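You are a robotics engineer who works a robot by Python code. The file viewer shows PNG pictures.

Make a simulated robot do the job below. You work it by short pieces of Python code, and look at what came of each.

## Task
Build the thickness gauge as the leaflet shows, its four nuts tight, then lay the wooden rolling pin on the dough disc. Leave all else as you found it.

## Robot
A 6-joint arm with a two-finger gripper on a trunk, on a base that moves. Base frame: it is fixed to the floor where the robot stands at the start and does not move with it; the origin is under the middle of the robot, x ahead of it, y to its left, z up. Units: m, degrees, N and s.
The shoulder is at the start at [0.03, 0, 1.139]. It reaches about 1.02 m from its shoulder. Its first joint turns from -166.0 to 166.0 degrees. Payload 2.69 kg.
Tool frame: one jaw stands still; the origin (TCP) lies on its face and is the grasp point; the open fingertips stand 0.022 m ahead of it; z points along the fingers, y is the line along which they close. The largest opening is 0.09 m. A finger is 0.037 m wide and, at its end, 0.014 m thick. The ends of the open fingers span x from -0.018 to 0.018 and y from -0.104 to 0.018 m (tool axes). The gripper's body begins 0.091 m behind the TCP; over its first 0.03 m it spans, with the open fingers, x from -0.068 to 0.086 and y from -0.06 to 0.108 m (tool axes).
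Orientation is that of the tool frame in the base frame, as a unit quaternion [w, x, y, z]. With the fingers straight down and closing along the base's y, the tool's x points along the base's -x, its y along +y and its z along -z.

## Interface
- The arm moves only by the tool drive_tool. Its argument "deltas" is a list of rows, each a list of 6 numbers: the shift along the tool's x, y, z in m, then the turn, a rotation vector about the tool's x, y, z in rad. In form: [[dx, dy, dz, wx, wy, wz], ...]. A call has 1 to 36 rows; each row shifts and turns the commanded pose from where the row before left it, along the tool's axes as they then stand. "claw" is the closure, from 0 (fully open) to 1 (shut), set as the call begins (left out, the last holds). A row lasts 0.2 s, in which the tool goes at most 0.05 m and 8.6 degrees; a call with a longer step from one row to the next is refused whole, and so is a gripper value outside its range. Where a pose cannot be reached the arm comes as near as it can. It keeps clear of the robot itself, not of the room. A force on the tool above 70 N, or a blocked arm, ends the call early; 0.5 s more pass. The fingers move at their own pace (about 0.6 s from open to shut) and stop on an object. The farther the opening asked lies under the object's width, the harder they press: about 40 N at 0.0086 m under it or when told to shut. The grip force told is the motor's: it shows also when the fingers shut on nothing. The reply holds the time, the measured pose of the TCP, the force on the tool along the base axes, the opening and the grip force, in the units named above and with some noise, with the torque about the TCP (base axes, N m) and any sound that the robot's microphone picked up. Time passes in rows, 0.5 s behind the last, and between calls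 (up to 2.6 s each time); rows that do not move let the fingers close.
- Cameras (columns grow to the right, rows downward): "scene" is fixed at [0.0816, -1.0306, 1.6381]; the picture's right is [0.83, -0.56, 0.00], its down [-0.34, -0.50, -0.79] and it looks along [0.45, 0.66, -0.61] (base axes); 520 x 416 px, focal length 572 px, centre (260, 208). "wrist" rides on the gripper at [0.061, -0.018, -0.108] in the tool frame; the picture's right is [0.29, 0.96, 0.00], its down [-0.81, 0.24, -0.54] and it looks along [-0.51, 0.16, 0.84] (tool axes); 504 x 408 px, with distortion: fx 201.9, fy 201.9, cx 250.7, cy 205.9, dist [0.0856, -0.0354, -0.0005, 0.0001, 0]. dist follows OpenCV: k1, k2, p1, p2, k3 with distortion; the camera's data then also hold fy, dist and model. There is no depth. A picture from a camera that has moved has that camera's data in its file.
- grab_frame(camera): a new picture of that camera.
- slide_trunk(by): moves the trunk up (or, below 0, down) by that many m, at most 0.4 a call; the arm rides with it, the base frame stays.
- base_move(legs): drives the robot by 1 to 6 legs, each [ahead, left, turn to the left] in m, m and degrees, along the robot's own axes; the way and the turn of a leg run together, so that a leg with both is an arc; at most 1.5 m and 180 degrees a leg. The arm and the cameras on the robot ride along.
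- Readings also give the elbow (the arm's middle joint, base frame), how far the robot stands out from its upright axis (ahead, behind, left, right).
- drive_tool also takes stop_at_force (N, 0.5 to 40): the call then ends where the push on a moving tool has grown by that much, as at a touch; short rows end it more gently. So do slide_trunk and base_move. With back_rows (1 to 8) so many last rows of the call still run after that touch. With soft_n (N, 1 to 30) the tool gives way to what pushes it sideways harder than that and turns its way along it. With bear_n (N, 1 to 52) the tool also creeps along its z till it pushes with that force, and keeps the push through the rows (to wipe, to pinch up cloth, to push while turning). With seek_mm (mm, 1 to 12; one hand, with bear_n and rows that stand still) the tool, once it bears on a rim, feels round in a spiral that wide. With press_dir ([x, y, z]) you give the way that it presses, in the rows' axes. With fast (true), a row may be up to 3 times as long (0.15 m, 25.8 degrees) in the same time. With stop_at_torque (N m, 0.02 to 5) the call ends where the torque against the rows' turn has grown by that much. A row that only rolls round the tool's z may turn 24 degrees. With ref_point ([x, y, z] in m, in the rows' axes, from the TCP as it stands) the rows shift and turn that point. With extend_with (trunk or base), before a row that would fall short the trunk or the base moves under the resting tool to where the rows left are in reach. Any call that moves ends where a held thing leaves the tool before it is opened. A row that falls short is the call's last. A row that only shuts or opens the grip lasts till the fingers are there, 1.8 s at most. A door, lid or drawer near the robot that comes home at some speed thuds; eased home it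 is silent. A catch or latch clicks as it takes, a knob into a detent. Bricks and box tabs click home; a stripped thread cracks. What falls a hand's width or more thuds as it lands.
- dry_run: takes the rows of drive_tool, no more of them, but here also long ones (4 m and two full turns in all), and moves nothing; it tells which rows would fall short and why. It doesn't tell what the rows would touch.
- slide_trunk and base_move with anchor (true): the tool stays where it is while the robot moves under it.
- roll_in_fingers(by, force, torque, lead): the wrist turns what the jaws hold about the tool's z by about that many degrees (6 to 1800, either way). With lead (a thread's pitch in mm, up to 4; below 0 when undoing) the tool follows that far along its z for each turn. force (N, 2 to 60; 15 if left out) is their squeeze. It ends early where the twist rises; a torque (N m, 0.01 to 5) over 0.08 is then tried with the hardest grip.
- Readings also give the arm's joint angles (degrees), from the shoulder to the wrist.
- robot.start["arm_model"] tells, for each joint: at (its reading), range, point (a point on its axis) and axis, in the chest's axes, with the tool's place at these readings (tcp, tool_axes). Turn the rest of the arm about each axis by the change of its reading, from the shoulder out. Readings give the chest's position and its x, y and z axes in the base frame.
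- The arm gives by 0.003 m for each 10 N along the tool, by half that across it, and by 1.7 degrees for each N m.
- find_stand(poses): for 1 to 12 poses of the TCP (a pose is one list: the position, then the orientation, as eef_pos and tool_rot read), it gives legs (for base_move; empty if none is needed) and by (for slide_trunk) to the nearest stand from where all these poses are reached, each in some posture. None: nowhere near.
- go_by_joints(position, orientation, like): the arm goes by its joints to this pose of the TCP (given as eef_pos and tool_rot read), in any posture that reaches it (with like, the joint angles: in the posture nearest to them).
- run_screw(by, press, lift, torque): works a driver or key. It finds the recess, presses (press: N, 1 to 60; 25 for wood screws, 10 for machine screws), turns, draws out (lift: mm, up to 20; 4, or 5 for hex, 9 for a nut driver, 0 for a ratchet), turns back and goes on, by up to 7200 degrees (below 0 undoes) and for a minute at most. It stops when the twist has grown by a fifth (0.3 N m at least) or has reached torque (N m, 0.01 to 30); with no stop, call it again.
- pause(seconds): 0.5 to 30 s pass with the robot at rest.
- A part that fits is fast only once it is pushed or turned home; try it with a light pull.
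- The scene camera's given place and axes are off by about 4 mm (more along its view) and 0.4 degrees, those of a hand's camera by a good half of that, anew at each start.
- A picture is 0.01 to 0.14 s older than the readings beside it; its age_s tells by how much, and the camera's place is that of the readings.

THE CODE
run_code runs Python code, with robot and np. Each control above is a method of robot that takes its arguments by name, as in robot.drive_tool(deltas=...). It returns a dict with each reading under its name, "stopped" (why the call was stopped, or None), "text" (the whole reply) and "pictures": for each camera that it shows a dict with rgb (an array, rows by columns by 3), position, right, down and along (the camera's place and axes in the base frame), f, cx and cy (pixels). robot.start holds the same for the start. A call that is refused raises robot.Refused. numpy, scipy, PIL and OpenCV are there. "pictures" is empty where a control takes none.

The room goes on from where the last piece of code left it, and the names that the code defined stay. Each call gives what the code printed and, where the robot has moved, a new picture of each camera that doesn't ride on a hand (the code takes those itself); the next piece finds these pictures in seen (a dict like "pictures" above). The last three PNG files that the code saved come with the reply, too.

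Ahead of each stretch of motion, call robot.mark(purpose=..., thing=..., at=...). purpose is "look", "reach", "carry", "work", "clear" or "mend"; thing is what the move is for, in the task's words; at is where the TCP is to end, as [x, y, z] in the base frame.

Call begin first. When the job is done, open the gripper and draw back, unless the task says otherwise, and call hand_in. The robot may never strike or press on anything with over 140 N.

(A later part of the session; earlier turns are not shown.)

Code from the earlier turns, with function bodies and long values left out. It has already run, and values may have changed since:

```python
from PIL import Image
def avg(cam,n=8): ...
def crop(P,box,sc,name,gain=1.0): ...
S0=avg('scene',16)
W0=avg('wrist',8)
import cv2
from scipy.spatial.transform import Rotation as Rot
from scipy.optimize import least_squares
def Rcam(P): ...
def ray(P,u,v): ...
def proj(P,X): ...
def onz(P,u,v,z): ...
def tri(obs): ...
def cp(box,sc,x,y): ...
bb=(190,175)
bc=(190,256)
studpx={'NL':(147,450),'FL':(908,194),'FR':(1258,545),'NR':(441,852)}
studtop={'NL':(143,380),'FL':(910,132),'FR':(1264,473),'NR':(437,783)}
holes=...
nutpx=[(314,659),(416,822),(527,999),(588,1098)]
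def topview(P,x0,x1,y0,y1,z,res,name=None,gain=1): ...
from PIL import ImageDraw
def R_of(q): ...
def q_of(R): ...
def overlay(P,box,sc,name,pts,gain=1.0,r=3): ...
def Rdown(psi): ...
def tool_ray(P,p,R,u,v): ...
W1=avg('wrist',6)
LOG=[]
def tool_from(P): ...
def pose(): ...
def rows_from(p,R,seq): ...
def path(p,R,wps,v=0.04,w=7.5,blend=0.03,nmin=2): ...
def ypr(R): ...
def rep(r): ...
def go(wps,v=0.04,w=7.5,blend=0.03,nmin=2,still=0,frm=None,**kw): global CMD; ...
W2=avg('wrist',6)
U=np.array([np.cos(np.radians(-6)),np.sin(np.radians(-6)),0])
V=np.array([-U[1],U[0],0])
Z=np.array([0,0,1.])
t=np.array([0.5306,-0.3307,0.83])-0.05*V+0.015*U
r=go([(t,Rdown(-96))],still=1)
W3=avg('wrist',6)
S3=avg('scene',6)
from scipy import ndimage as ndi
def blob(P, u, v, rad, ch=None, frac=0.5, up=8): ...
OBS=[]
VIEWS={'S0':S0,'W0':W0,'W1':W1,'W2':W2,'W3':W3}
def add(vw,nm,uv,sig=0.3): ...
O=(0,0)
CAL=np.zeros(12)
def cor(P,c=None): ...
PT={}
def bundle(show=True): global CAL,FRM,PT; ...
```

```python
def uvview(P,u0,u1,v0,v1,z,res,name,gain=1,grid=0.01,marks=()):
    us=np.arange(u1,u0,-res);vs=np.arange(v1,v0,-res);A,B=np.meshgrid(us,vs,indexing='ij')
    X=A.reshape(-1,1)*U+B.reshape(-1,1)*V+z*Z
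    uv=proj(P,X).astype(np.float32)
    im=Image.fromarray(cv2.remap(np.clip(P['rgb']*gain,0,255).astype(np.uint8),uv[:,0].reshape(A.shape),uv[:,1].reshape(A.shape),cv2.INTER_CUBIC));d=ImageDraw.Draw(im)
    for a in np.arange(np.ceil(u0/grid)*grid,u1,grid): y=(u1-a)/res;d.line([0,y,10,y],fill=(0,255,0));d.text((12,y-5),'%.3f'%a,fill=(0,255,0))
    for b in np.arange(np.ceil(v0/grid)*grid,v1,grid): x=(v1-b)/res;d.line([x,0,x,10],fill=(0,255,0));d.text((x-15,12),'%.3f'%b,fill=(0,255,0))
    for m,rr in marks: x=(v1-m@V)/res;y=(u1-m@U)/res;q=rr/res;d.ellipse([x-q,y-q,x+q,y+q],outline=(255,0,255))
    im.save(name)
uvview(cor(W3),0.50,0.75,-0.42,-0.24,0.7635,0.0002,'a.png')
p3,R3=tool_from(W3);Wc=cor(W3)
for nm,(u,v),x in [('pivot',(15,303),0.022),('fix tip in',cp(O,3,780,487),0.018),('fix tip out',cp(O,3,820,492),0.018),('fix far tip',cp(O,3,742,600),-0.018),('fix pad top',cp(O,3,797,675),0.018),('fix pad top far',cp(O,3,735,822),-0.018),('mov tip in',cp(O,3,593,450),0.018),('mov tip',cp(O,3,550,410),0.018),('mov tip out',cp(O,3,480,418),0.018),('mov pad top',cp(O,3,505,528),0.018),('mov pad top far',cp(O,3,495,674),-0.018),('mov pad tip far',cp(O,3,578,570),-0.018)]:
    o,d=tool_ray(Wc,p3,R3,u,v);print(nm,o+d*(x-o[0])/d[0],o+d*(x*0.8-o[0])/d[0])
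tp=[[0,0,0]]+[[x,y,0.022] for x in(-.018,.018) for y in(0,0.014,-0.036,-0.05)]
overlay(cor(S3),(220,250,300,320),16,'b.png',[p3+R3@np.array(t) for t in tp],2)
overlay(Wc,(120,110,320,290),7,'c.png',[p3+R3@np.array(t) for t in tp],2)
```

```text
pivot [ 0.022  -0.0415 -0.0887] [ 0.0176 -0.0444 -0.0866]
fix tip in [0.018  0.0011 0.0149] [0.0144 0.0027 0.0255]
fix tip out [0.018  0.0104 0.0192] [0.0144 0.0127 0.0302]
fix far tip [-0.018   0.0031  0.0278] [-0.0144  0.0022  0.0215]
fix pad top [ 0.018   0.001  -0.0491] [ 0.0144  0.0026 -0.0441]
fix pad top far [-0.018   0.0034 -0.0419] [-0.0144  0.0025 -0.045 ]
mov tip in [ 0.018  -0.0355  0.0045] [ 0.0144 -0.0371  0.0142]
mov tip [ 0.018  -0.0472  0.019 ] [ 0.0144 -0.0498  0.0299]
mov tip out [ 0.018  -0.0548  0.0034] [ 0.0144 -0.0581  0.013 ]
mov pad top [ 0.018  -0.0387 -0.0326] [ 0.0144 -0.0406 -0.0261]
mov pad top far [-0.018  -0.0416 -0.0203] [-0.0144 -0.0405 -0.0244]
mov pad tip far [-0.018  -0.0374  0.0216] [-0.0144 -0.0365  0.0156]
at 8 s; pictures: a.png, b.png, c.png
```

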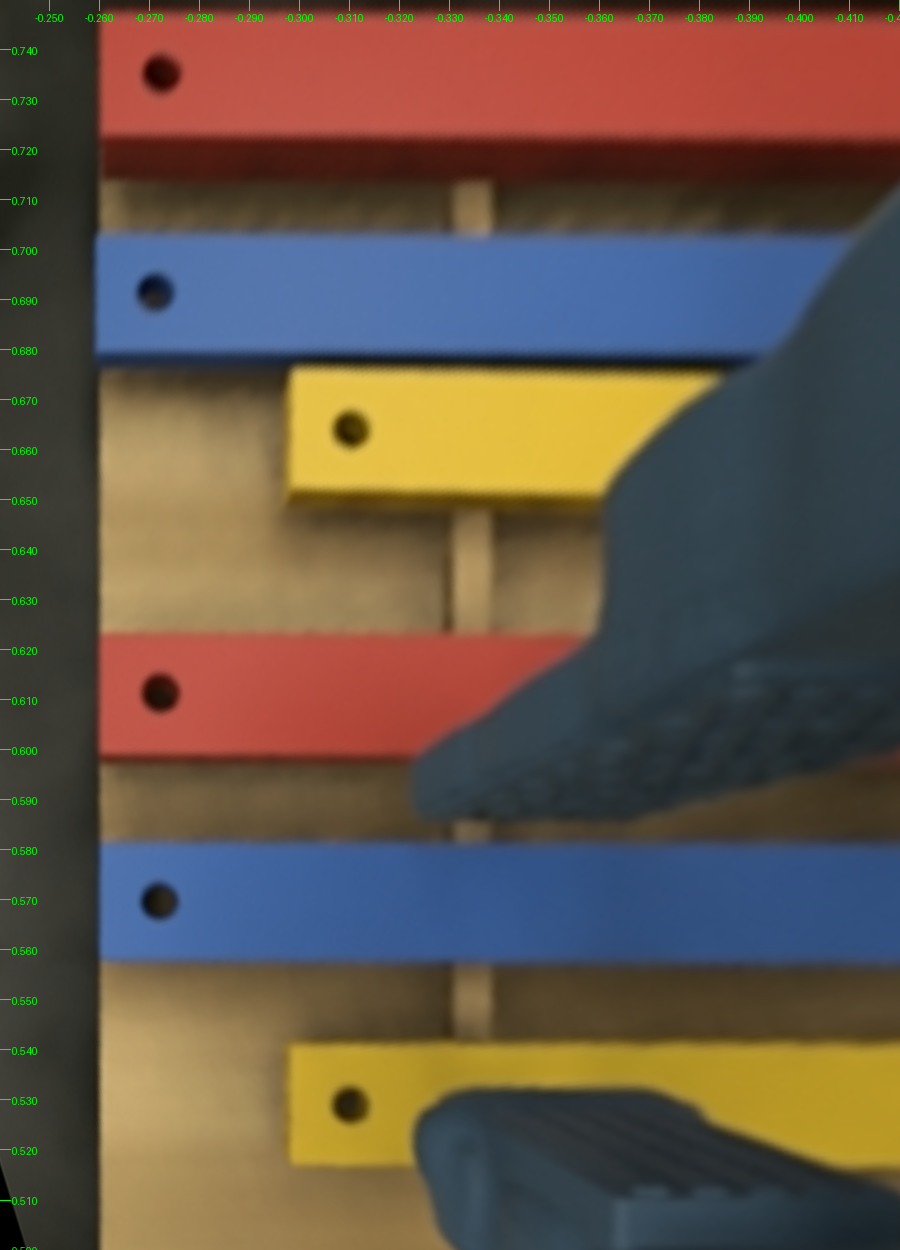

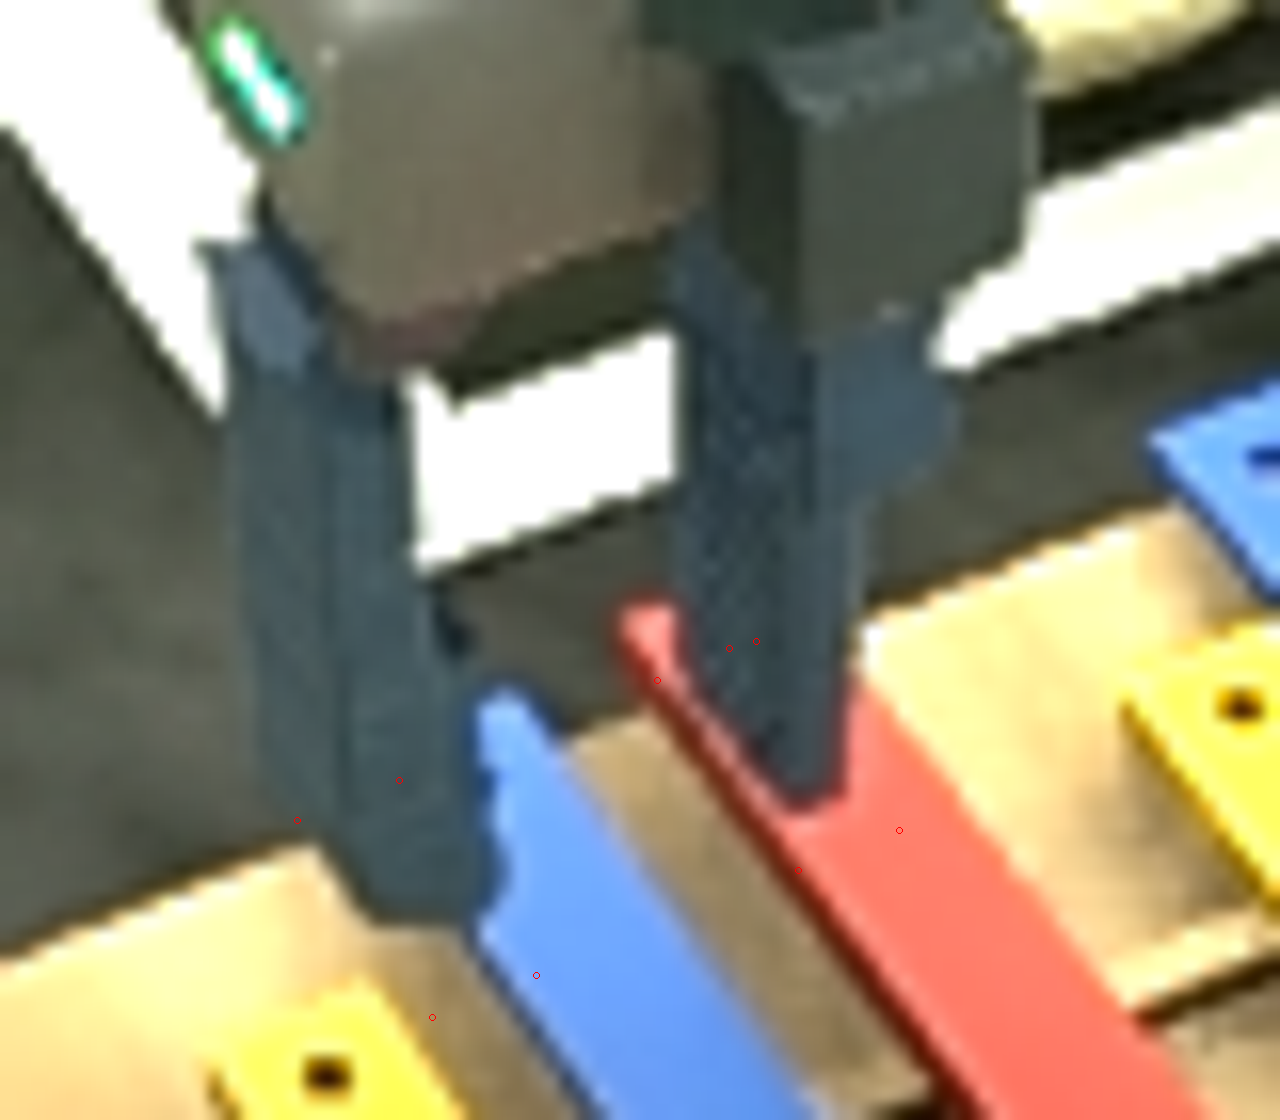

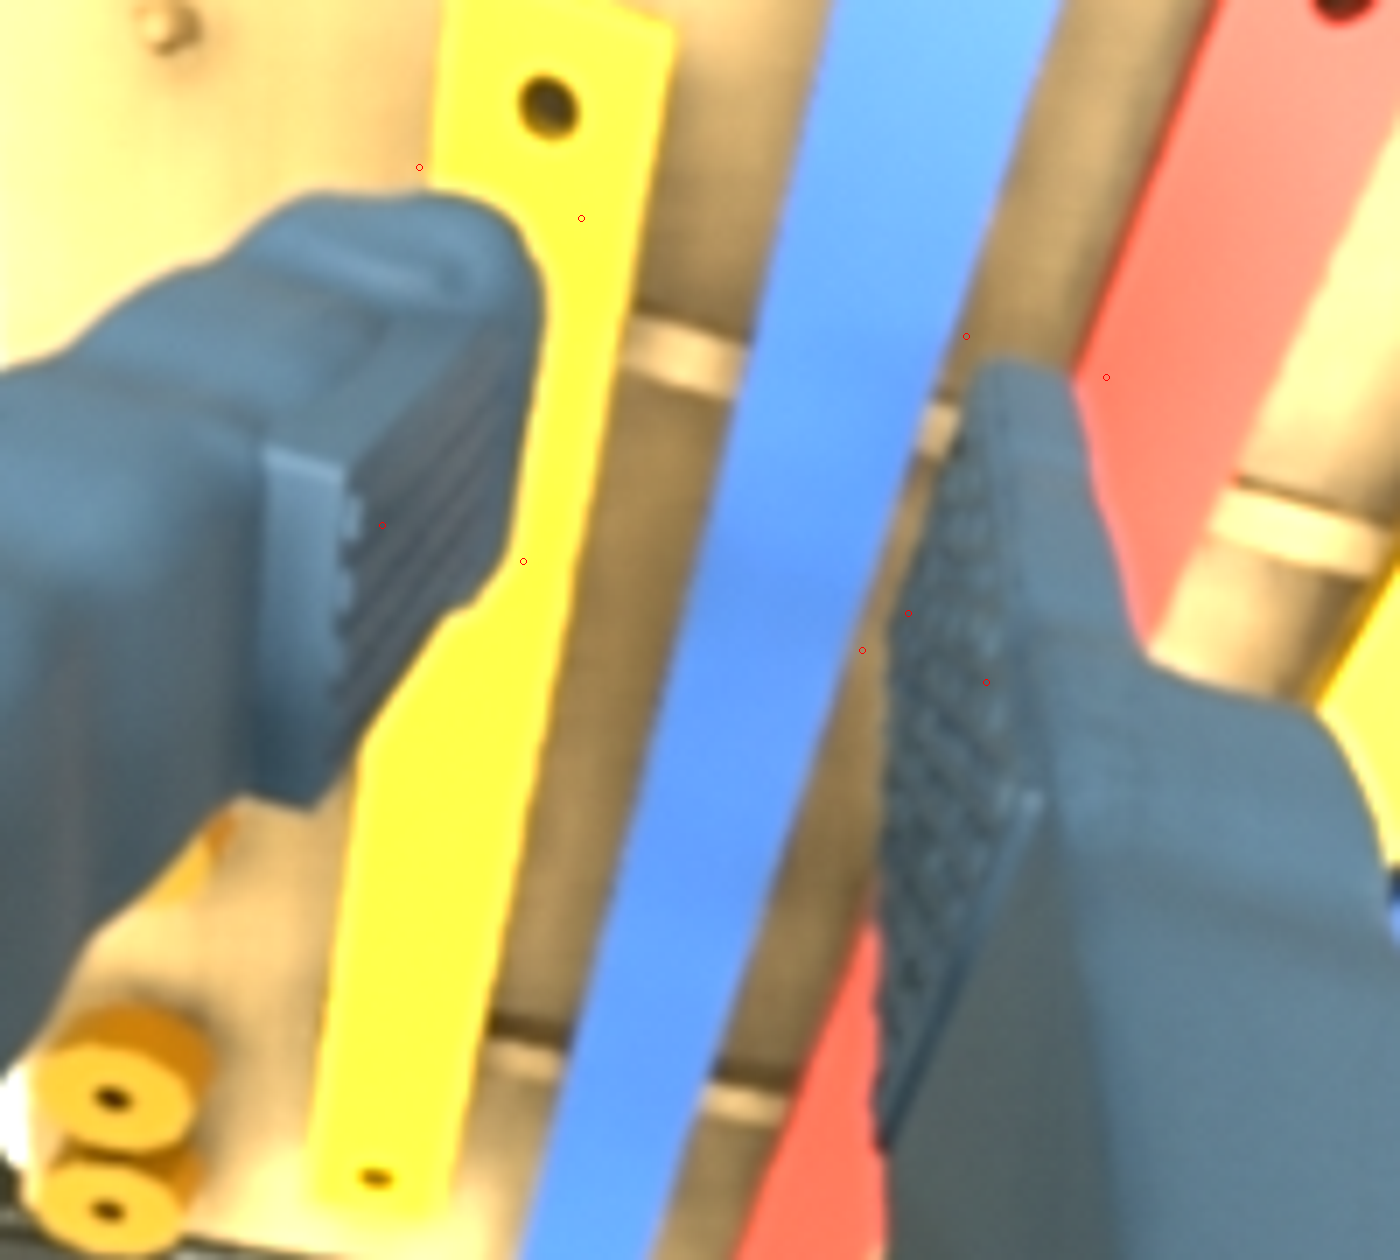

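```python
print(pose()[0])
for i in range(3):
    r=robot.pause(seconds=0.5);p,R=pose();print(r['clock'],r['eef_pos'],r['tool_rot'],p,ypr(R),r['wrist_force'])
print(r['text'])
a=robot.grab_frame(camera='wrist')['pictures']['wrist'];b=robot.grab_frame(camera='wrist')['pictures']['wrist']
print(np.std(a['rgb'].astype(float)-b['rgb']))
Wn=avg('wrist',4);print(blob(Wn,260.6,89.1,10,frac=0.4),blob(Wn,447.7,152.3,8,frac=0.4))
```

```text
[ 0.5405 -0.3831  0.8316]
8.0 [0.5408, -0.382, 0.8306] [-0.001, 0.744, 0.668, -0.001] [ 0.5406 -0.3831  0.8317] [-96.0891   0.1616  -0.136 ] [-0.1, 0.1, 0.6]
8.5 [0.5408, -0.3821, 0.8306] [-0.001, 0.744, 0.668, -0.001] [ 0.5407 -0.3831  0.8317] [-96.0887   0.1601  -0.1358] [0.4, 0.3, 0.4]
9.0 [0.5408, -0.382, 0.8306] [-0.001, 0.744, 0.668, -0.001] [ 0.5406 -0.3831  0.8316] [-96.0889   0.164   -0.1362] [-0.2, 0.5, 0.5]
clock: 9.0
eef_pos: [0.5408, -0.382, 0.8306]
tool_rot: [-0.001, 0.744, 0.668, -0.001]
wrist_force: [-0.2, 0.5, 0.5]
mean force: [0.2, -0.08, 0.09]
torque: [-0.01, 0.02, 0.02]
gripper_width: 0.0361
finger_force: 0.0
joint angles: [41.3, 40.3, 0.0, 125.1, 0.1, 14.6, 54.9]
elbow: [0.4382, -0.2927, 1.4231]
trunk travel left (down, up): [-0.208, 0.332]
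robot x, y, heading: [0.1878, -0.1047, 0.1]
stands out: [0.467, 0.27, 0.27, 0.375]
chest position: [0.1921, -0.1027, 1.1397]
chest axes: [[1.0, 0.0019, -0.0024], [-0.0019, 1.0, 0.0017], [0.0024, -0.0017, 1.0]]
2.8074691552108977
(np.float64(261.05665930401324), np.float64(88.69660436794288), np.float64(10.884436630530292)) (np.float64(448.1774625114642), np.float64(151.946262379932), np.float64(9.052342311492623))
at 9 s; pictures: scene
```

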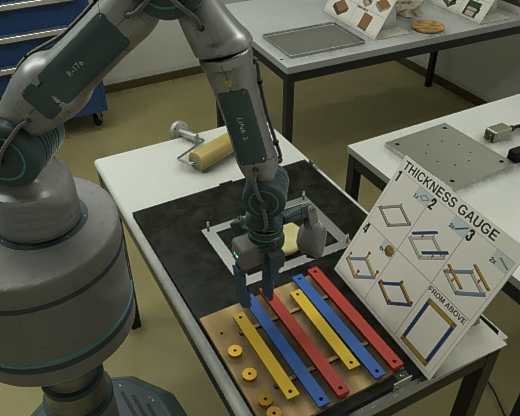

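```python
def uvz(u,v,z): return u*U+v*V+z*Z
def touv(p): return np.array([p@U,p@V,p[2]])
VIEWS['W3']=W3=avg('wrist',6)
old=[o for o in OBS if o[0]=='W3'];OBS[:]=[o for o in OBS if o[0]!='W3']
for nm,xy,rad in [('Y1a',(595,375),9),('B1a',(783,268),10),('R1a',(937,323),10),('Y2a',(1039,513),8),('B2a',(1211,409),8),('R2a',(1344,458),8),('Y1b',(520,834),4.5),('B1b',(600,897),4),('R1b',(682,922),4),('N3',(408,800),5),('N4',(406,849),5)]:
    add('W3',nm,blob(W3,*cp(O,3,*xy),rad,frac=0.4),0.2)
for o in old:
    if o[1] in('oNR','brd','L0'): add('W3',o[1],(o[2]+0.45,o[3]-0.4),0.7)
robot.mark(purpose='reach',thing='blue strip',at=[float(x) for x in uvz(0.5823,-0.2755,0.7725)])
r=go([(uvz(0.5823,-0.2755,0.799),Rdown(-96.17))],v=0.025,still=3)
print(touv(pose()[0]),touv(np.array(r['eef_pos'])))
W4=avg('wrist',6);overlay(cor(W4),(0,0,504,408),3,'a.png',list(PT.values()))
```

```text
t 10.7 stop None pos [ 0.5501 -0.3355  0.7981] ypr [-96.15  -0.09   0.2 ] F [-0.3, 0.3, -0.8] T [0.01, -0.03, 0.01] w 0.0361 ff 0.1
    {'mean force': [0.34, -0.06, -0.11], "joints allow a turn about the tool's z of": [110.0, -230.0]}
[ 0.5822 -0.2761  0.7981] [ 0.5831 -0.275   0.7968]
at 11 s; pictures: scene, a.png
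```

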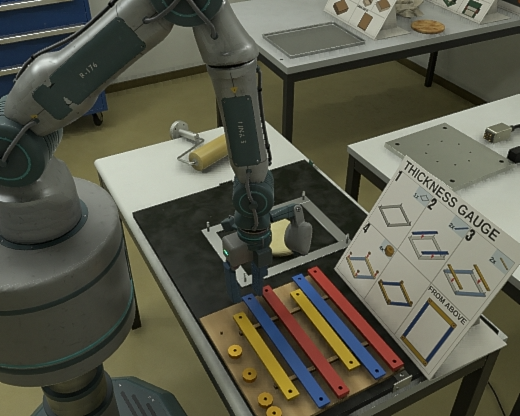

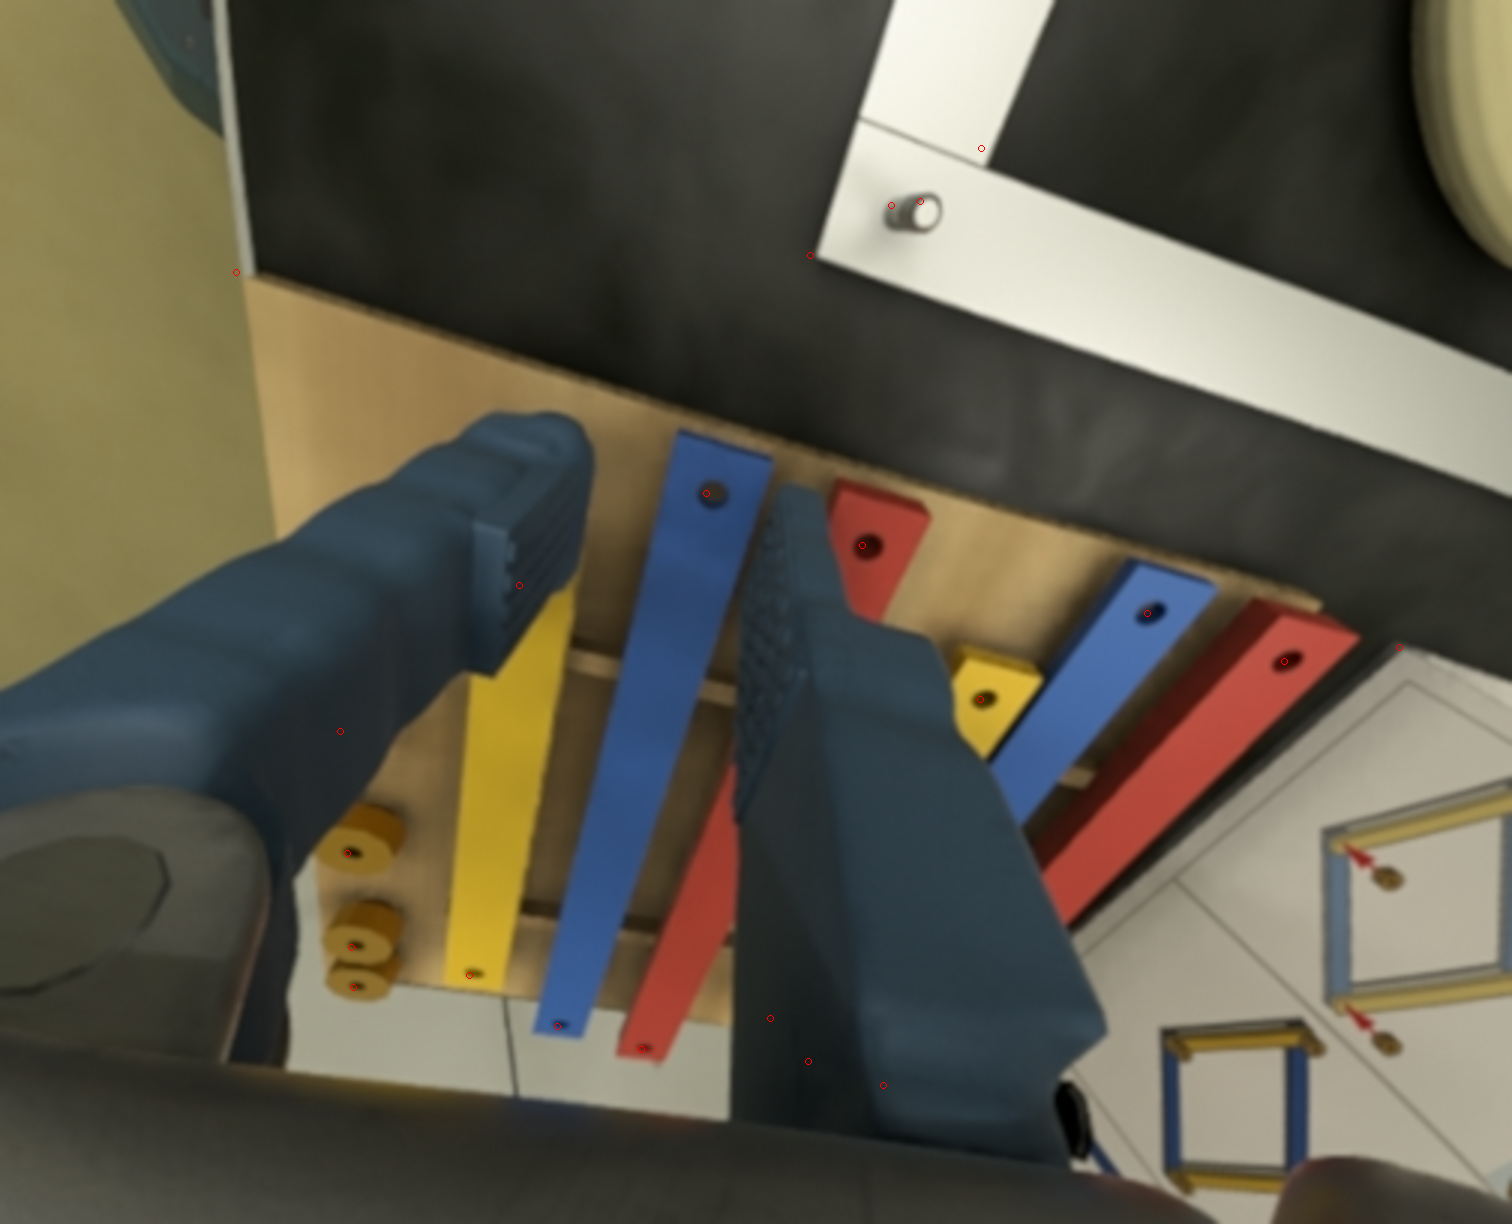

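```python
VIEWS['W4']=W4
for nm,xy,rad in [('B1a',(713,494),9),('R1a',(867,546),9),('Y2a',(985,699),7),('B2a',(1151,613),8),('R2a',(1287,661),8),('Y1b',(472,973),4.5),('B1b',(559,1025),3.5),('R1b',(643,1048),3.5),('N2',(351,853),5),('N3',(354,945),4.5),('N4',(356,986),4)]:
    add('W4',nm,blob(W4,*cp(O,3,*xy),rad,frac=0.4),0.2)
for nm,xy in [('oNR',(816,257)),('iNR',(987,167)),('tNR',(926,213))]: add('W4',nm,cp(O,3,*xy),0.4)
add('W4','bNR',cp(O,3,897,217),0.7)
VSIG={'W0':2.5,'W1':2.5,'W2':2.0}
VC={}
def bundle(show=True):
    global CAL,PT,FRM
    names=sorted({o[1] for o in OBS});ix={n:i for i,n in enumerate(names)}
    X0=[]
    for n in names:
        o=[o for o in OBS if o[1]==n][0];X0.append(PT.get(n,onz(VIEWS[o[0]],o[2],o[3],0.755)))
    by={vw:[o for o in OBS if o[0]==vw] for vw in VIEWS};by={k:v for k,v in by.items() if v}
    wv=[k for k in by if k[0]=='W'];nw=6*len(wv)
    def res(x):
        c=x[:12];f=x[12:21];nu=x[21:21+nw].reshape(-1,6);X=x[21+nw:].reshape(-1,3);out=[]
        for vw,os_ in by.items():
            cc=c+np.r_[np.zeros(6),nu[wv.index(vw)]] if vw in wv else c
            uv=proj(cor(VIEWS[vw],cc),X[[ix[o[1]] for o in os_]]);A=np.array([o[2:] for o in os_])
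            out+=list(((uv-A[:,:2])/A[:,2:]).ravel())
        out+=list(c/np.array([.004,.004,.008,.007,.007,.007,.002,.002,.004,.004,.004,.004]))
        for k,n in zip(wv,nu): out+=list(n/np.array([.0004]*3+[.001]*3)/VSIG.get(k,1))
        g=lambda n:X[ix[n]]
        for a,b in[('B1a','B1b'),('B1a','B2a'),('B2a','B2b'),('Y1a','Y1b'),('Y1a','Y2a'),('Y2a','Y2b'),('R1a','R1b'),('R1a','R2a'),('R2a','R2b'),('N1','N3'),('N2','N3'),('sp1','sp2')]: out.append((g(a)[2]-g(b)[2])/0.0002)
        cx,cy,zz,th,la,lb,h,m,mi=f;u=np.array([np.cos(th),np.sin(th),0]);v=np.array([-u[1],u[0],0])
        for k,(a,b) in {'NL':(-1,1),'FL':(1,1),'NR':(-1,-1),'FR':(1,-1)}.items():
            s=np.array([cx,cy,zz])+a*la/2*u+b*lb/2*v
            for pre,q in(('b',s),('t',s+h*Z),('o',s+m*(a*u+b*v)),('i',s-mi*(a*u+b*v))):
                if pre+k in ix: out+=list((g(pre+k)-q)/0.0002)
        for k,l in(('B1',la),('B2',la),('R1',la),('R2',la),('Y1',lb),('Y2',lb)): out.append((np.linalg.norm(g(k+'a')-g(k+'b'))-l)/0.0002)
        return np.array(out)
    s=least_squares(res,np.r_[CAL,FRM,np.zeros(nw),np.ravel(X0)],loss='soft_l1',x_scale=0.001,max_nfev=25)
    CAL=s.x[:12];FRM=s.x[12:21];PT={n:s.x[21+nw:].reshape(-1,3)[i] for n,i in ix.items()}
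    for k,n in zip(wv,s.x[21:21+nw].reshape(-1,6)): VC[k]=n;print(k,n)
    sd=np.sqrt(np.diag(np.linalg.pinv(s.jac.T@s.jac)))
    print('cal',CAL,'\nsd',sd[:12],'\nframe',FRM,np.degrees(FRM[3]),sd[12:21],'rms',np.sqrt(np.mean(s.fun**2)))
    i=0
    for vw,os_ in by.items():
        for o in os_:
            if np.abs(s.fun[i:i+2]).max()>2: print('  big',vw,o[1],s.fun[i:i+2]*o[4])
            i+=2
    if show:
        for n in names:
            if n[0] in 'BYRNts' or n=='brd': print(n,touv(PT[n]))
OBS[:]=[o for o in OBS if o[1] not in('mat',)]
bundle()
uvview(cor(W4),0.50,0.65,-0.36,-0.18,PT['B1a'][2],0.00015,'a.png',1.5)
```

```text
W0 [-0.0002  0.     -0.0001  0.     -0.0007  0.0001]
W1 [-0.      0.0003 -0.0005 -0.0005 -0.0006 -0.0013]
W2 [ 0.0004 -0.0001  0.0003  0.0015  0.0006  0.0009]
W3 [ 0.0003  0.0002  0.0003 -0.0004  0.0003  0.0003]
W4 [-0.0004 -0.0002 -0.0003  0.     -0.0002 -0.0005]
cal [-0.0012 -0.0011  0.0044 -0.0008  0.0068  0.0024 -0.0003  0.0011  0.0032 -0.002  -0.0001 -0.0021] 
sd [0.0029 0.003  0.0053 0.0018 0.0024 0.0024 0.0011 0.0018 0.0031 0.0017 0.0021 0.0025] 
frame [ 0.714  -0.1863  0.7434 -0.109   0.2717  0.1959  0.0272  0.0134  0.0136] -6.246441979524026 [0.0018 0.0014 0.0039 0.0032 0.0013 0.0009 0.0005 0.0003 0.0003] rms 0.7503686191774899
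  big W1 iNL [-0.4473 -0.8894]
  big W2 iNL [-0.9782 -0.0645]
  big W2 iFL [-0.4532  0.8401]
  big W4 iNR [-0.2533 -2.1171]
B1a [ 0.5703 -0.2731  0.7609]
B1b [ 0.5687 -0.5447  0.7608]
B2a [ 0.6929 -0.2726  0.7608]
B2b [ 0.6916 -0.5443  0.7608]
N1 [ 0.4832 -0.3788  0.762 ]
N2 [ 0.4829 -0.4386  0.762 ]
N3 [ 0.4826 -0.4986  0.762 ]
N4 [ 0.4822 -0.5301  0.7621]
R1a [ 0.6107 -0.2733  0.7658]
R1b [ 0.6092 -0.545   0.7658]
R2a [ 0.7322 -0.2738  0.7657]
R2b [ 0.7307 -0.5455  0.7657]
Y1a [ 0.5296 -0.3108  0.7628]
Y1b [ 0.5285 -0.5067  0.7628]
Y2a [ 0.6641 -0.3115  0.7628]
Y2b [ 0.66   -0.5074  0.7628]
brd [ 0.4608 -0.2604  0.745 ]
sp1 [0.6255 0.0426 0.7385]
sp2 [0.5297 0.127  0.7385]
tFL [ 0.8658 -0.0132  0.7706]
tFR [ 0.865  -0.2091  0.7706]
tNL [ 0.5942 -0.0121  0.7706]
tNR [ 0.5933 -0.208   0.7706]
at 11 s; pictures: a.png
```

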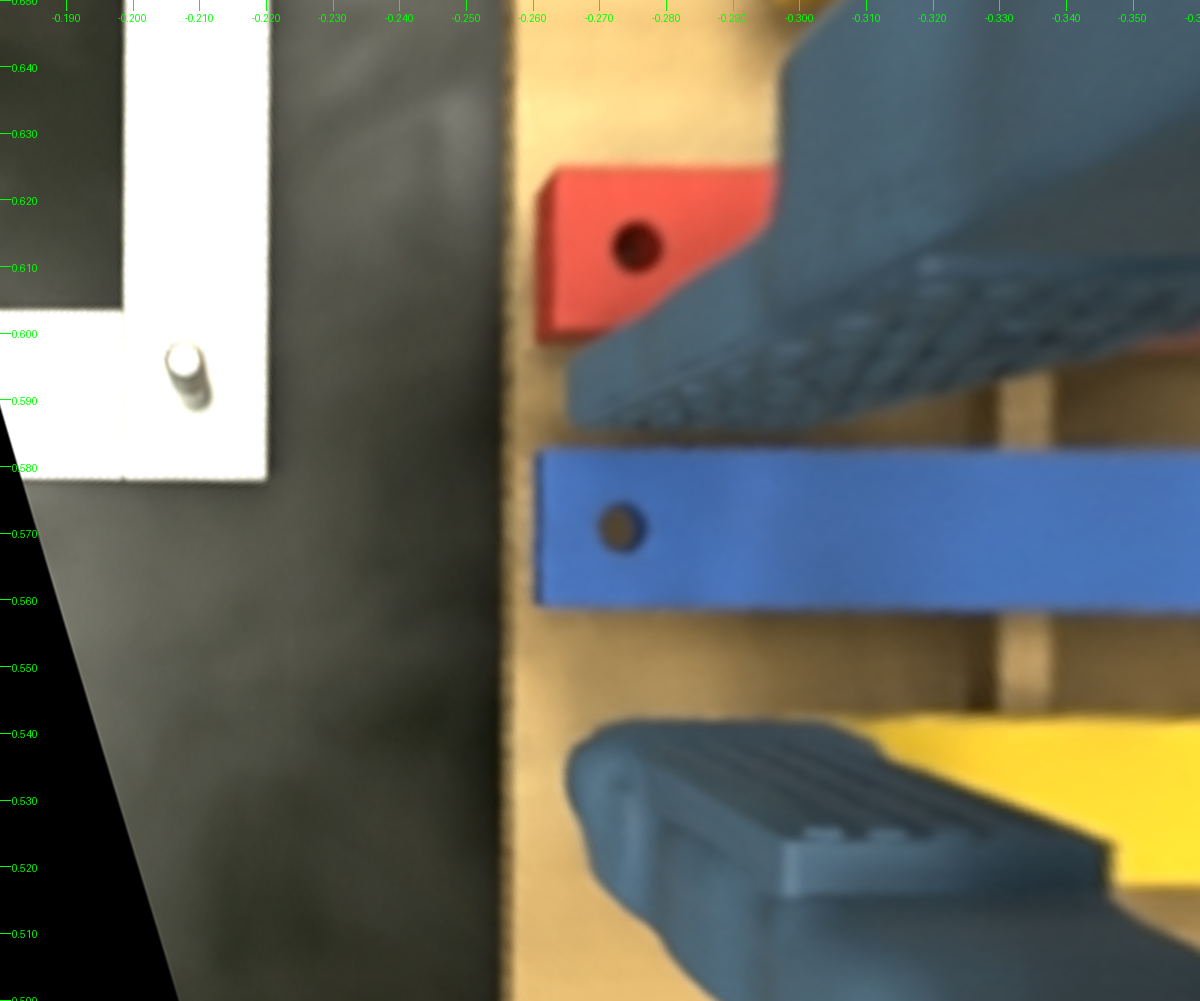

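```python
r=go([(uvz(0.5836,-0.2765,0.7705),Rdown(-96.25))],v=0.01,stop_at_force=4)
print(touv(pose()[0]),touv(np.array(r['eef_pos'])))
W5=avg('wrist',6);crop(W5,(100,110,360,400),4,'a.png',1.6)
S5=avg('scene',6);crop(S5,(220,250,300,320),12,'b.png',2)
p,R=pose();o,d=tool_ray(cor(W5),p,R,*blob(W5,*proj(cor(W5),PT['B1a'])[0],10)[:2]);print(o+d*(p[2]-0.7608-o[2])/d[2])
```

```text
t 12.5 stop stopped in row 5: the force on the tool changed by as much as was asked; the commanded pose now lies on the row's line, as far along as the tool got pos [ 0.5498 -0.336   0.7769] ypr [-96.12  -0.03   0.15] F [0.6, 1.3, 1.5] T [-0.01, -0.01, 0.0] w 0.0361 ff 0.2
    {"joints allow a turn about the tool's z of": [110.0, -240.0], 'stopped in row 5': "the force on the tool changed by as much as was asked; the commanded pose now lies on the row's line, as far along as the tool got"}
[ 0.5819 -0.2767  0.7769] [ 0.582  -0.2761  0.7765]
[ 0.0065 -0.0111  0.0161]
at 13 s; pictures: scene, a.png, b.png
```

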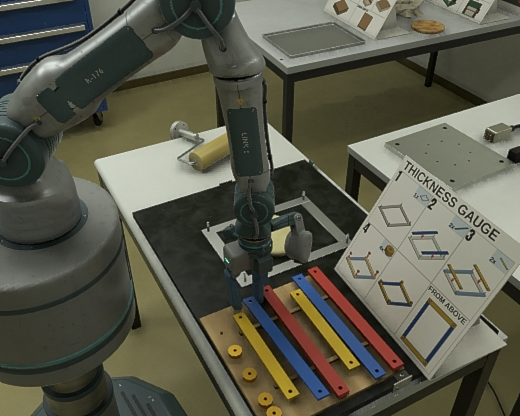

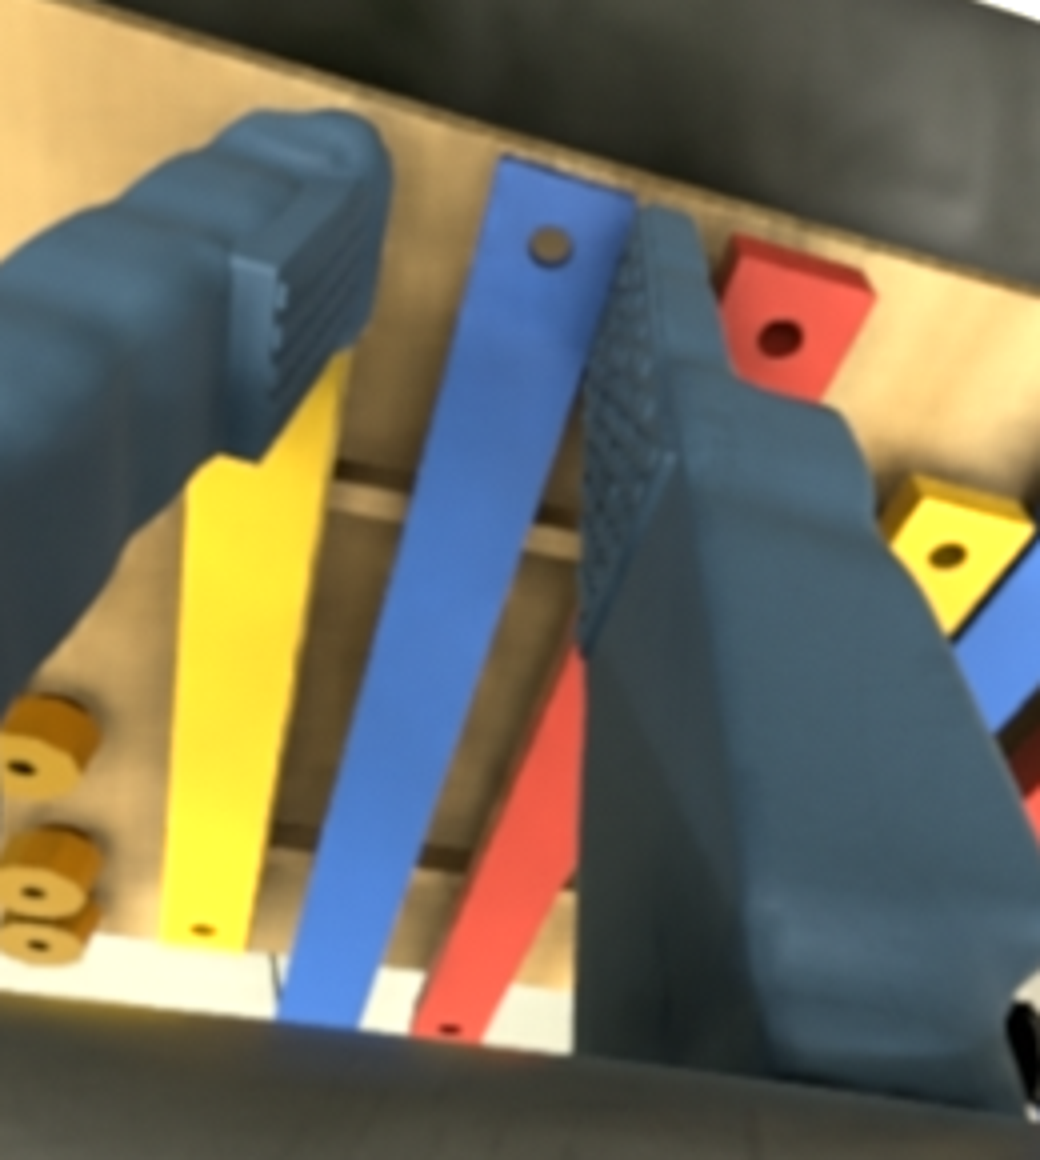

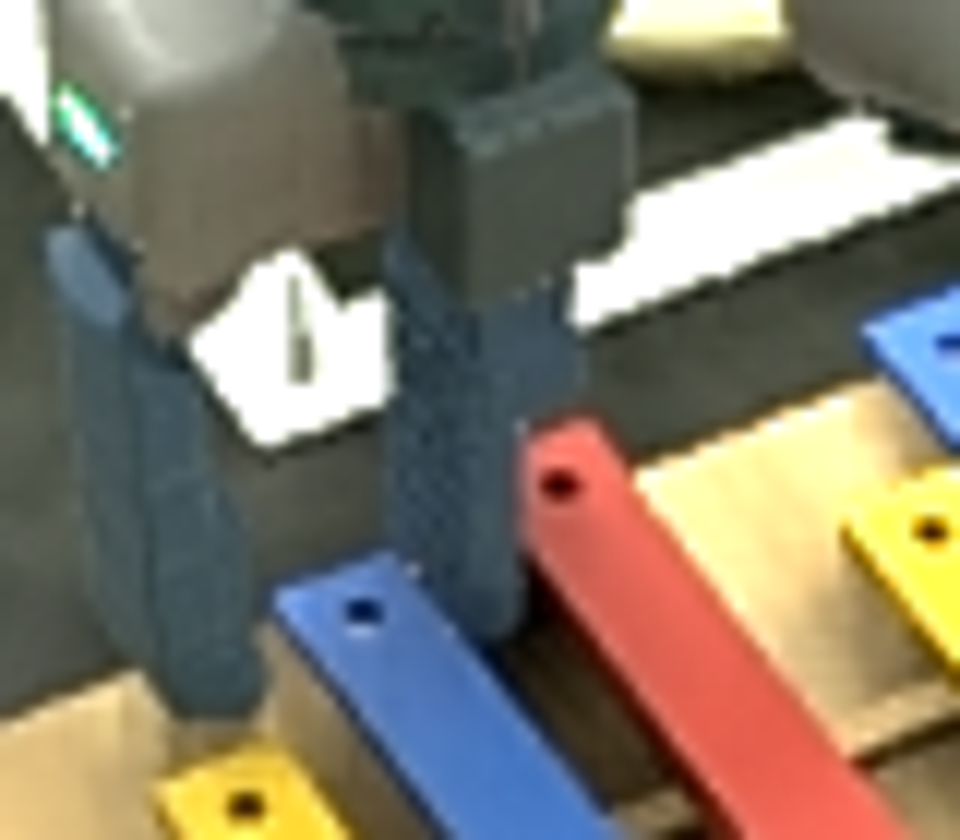

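```python
crop(S5,(190,256,420,416),6,'a.png')
for k,(a,b) in holes.items():
    for e,xy in(('a',a),('b',b)):
        b0=np.array(blob(S0,*cp(bc,7,*xy),3.5)[:2])
        try: print(k+e,np.array(blob(S5,*b0,4)[:2])-b0)
        except Exception as ex: print(k+e,'-')
print(touv(tri([(cor(S5),*blob(S5,*cp((220,250),12,365,610),3)[:2]),(cor(W5),*cp((100,110),4,550,247))])[0]))
print(touv(tri([(cor(S5),*blob(S5,*cp((220,250),12,560,483),3)[:2]),(cor(W5),*cp((100,110),4,780,339))])[0]),touv(PT['R1a']))
for e,q,p,R in LOG: print(touv(np.array(e)),touv(p))
```

```text
Y1a [ 0.0482 -0.0751]
Y1b [ 0.0621 -0.0169]
B1a [0.8033 2.3163]
B1b [-0.5585 -0.2388]
R1a [0.0221 0.0243]
R1b [-0.1107  0.019 ]
Y2a [0.0277 0.0741]
Y2b [ 0.0199 -0.0038]
B2a [ 0.0117 -0.0236]
B2b [-0.0088 -0.0094]
R2a [-0.0083 -0.006 ]
R2b [0.0628 0.0086]
[ 0.5714 -0.2732  0.7535]
[ 0.6109 -0.2729  0.7652] [ 0.6107 -0.2733  0.7658]
[ 0.5797 -0.0884  0.9008] [ 0.5813 -0.0896  0.9011]
[ 0.5777 -0.3234  0.8306] [ 0.5776 -0.3245  0.8316]
[ 0.5831 -0.275   0.7968] [ 0.5822 -0.2761  0.7981]
[ 0.582  -0.2761  0.7765] [ 0.5819 -0.2767  0.7769]
at 13 s; pictures: a.png
```

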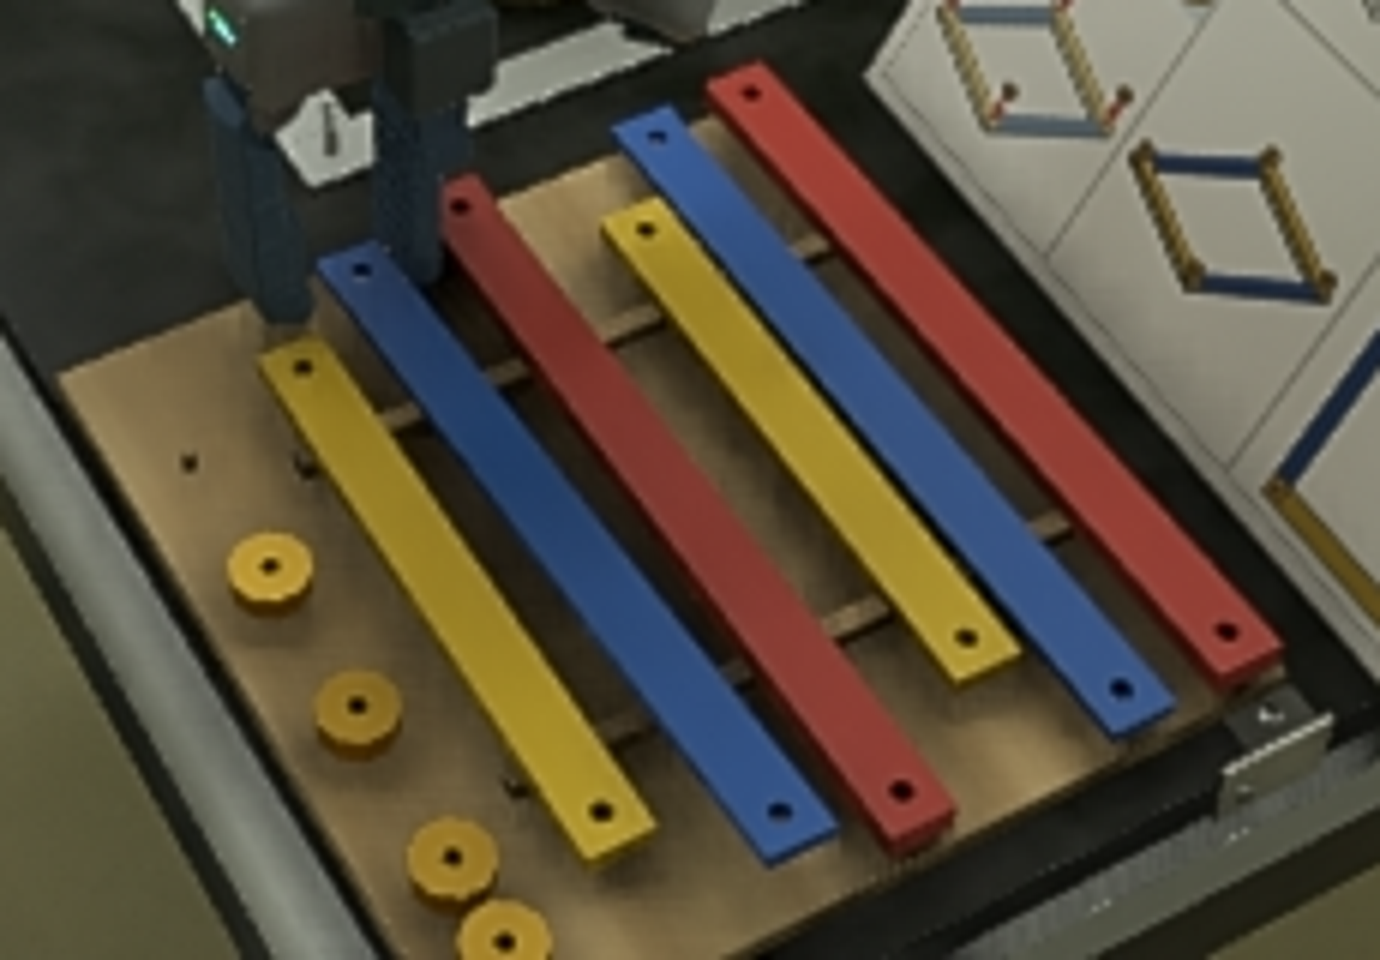

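```python
robot.mark(purpose='mend',thing='blue strip',at=[float(x) for x in uvz(0.5855,-0.2765,0.788)])
r=go([(uvz(0.5819,-0.2765,0.786),Rdown(-96.2)),(uvz(0.5855,-0.2765,0.788),Rdown(-96.2))],v=0.003,blend=0.002,still=2)
print(touv(pose()[0]),touv(np.array(r['eef_pos'])))
W6=avg('wrist',6);S6=avg('scene',6)
for k,(a,b) in list(holes.items())[:3]:
    for e,xy in(('a',a),('b',b)):
        b0=np.array(blob(S0,*cp(bc,7,*xy),3.5)[:2]);b1=blob(S6,*b0,4)[:2];print(k+e,np.array(b1)-b0,touv(onz(cor(S6),*b1,PT[k+e][2])))
uvview(cor(W6),0.50,0.65,-0.36,-0.18,PT['B1a'][2],0.00015,'a.png',1.5)
```

```text
t 14.4 stop None pos [ 0.5543 -0.3352  0.7891] ypr [-96.18  -0.13   0.1 ] F [0.9, 0.1, 0.0] T [-0.01, -0.02, -0.02] w 0.0361 ff 0.2
    {'mean force': [0.18, 0.14, 0.17], "joints allow a turn about the tool's z of": [110.0, -230.0]}
[ 0.5863 -0.2754  0.7891] [ 0.5862 -0.276   0.789 ]
Y1a [ 0.0802 -0.02  ] [ 0.5297 -0.3108  0.7628]
Y1b [ 0.0527 -0.0093] [ 0.5285 -0.5067  0.7628]
B1a [ 0.4881 -0.1509] [ 0.5714 -0.2729  0.7609]
B1b [-1.6677  0.8116] [ 0.5652 -0.5447  0.7608]
R1a [-3.3254 -0.0881] [ 0.6045 -0.2698  0.7658]
R1b [-0.0779  0.0054] [ 0.6091 -0.5449  0.7658]
at 14 s; pictures: scene, a.png
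```

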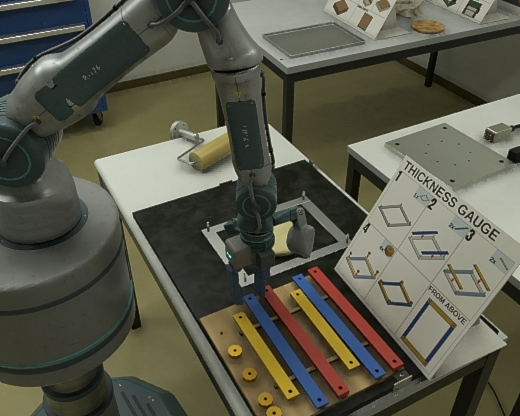

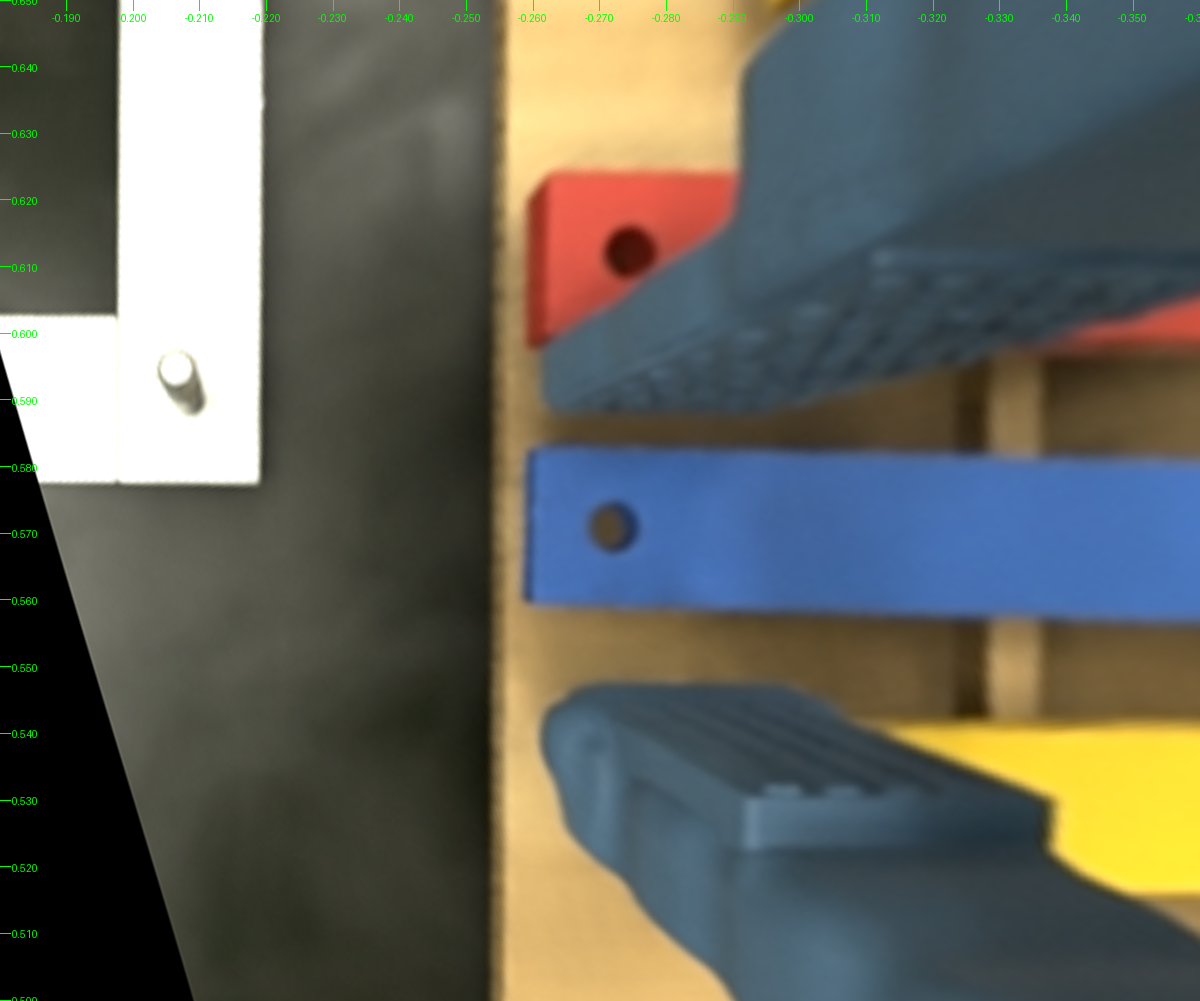

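```python
robot.mark(purpose='reach',thing='blue strip',at=[float(x) for x in uvz(0.5858,-0.276,0.7715)])
r=go([(uvz(0.5858,-0.2755,0.772),Rdown(-96.7))],v=0.005,stop_at_force=4)
print(touv(pose()[0]),touv(np.array(r['eef_pos'])))
S7=avg('scene',4);b1=blob(S7,*blob(S6,*cp(bc,7,905,1004),4)[:2],4);print(b1,blob(S6,*cp(bc,7,905,1004),4))
if not r['stopped'] and np.hypot(*(np.array(b1[:2])-blob(S6,*cp(bc,7,905,1004),4)[:2]))<0.5:
    r=rep(robot.drive_tool(deltas=[[0]*6]*3,claw=1.0))
W7=avg('wrist',6);crop(W7,(100,110,360,400),4,'a.png',1.6)
S7=avg('scene',6);crop(S7,(190,256,420,416),6,'b.png',1.3)
```

```text
t 15.9 stop stopped in row 5: the force on the tool changed by as much as was asked; the commanded pose now lies on the row's line, as far along as the tool got pos [ 0.555  -0.3361  0.7793] ypr [-96.53   0.08   0.04] F [-0.3, 0.4, -0.3] T [-0.04, 0.0, 0.02] w 0.0361 ff 0.1
    {"joints allow a turn about the tool's z of": [110.0, -240.0], 'stopped in row 5': "the force on the tool changed by as much as was asked; the commanded pose now lies on the row's line, as far along as the tool got"}
[ 0.5871 -0.2763  0.7793] [ 0.5871 -0.2749  0.7785]
(np.float64(318.8764754003155), np.float64(399.2906568419386), np.float64(3.582159584215095)) (np.float64(318.8997558904691), np.float64(399.2669815325833), np.float64(3.6590858950844125))
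at 16 s; pictures: scene, a.png, b.png
```

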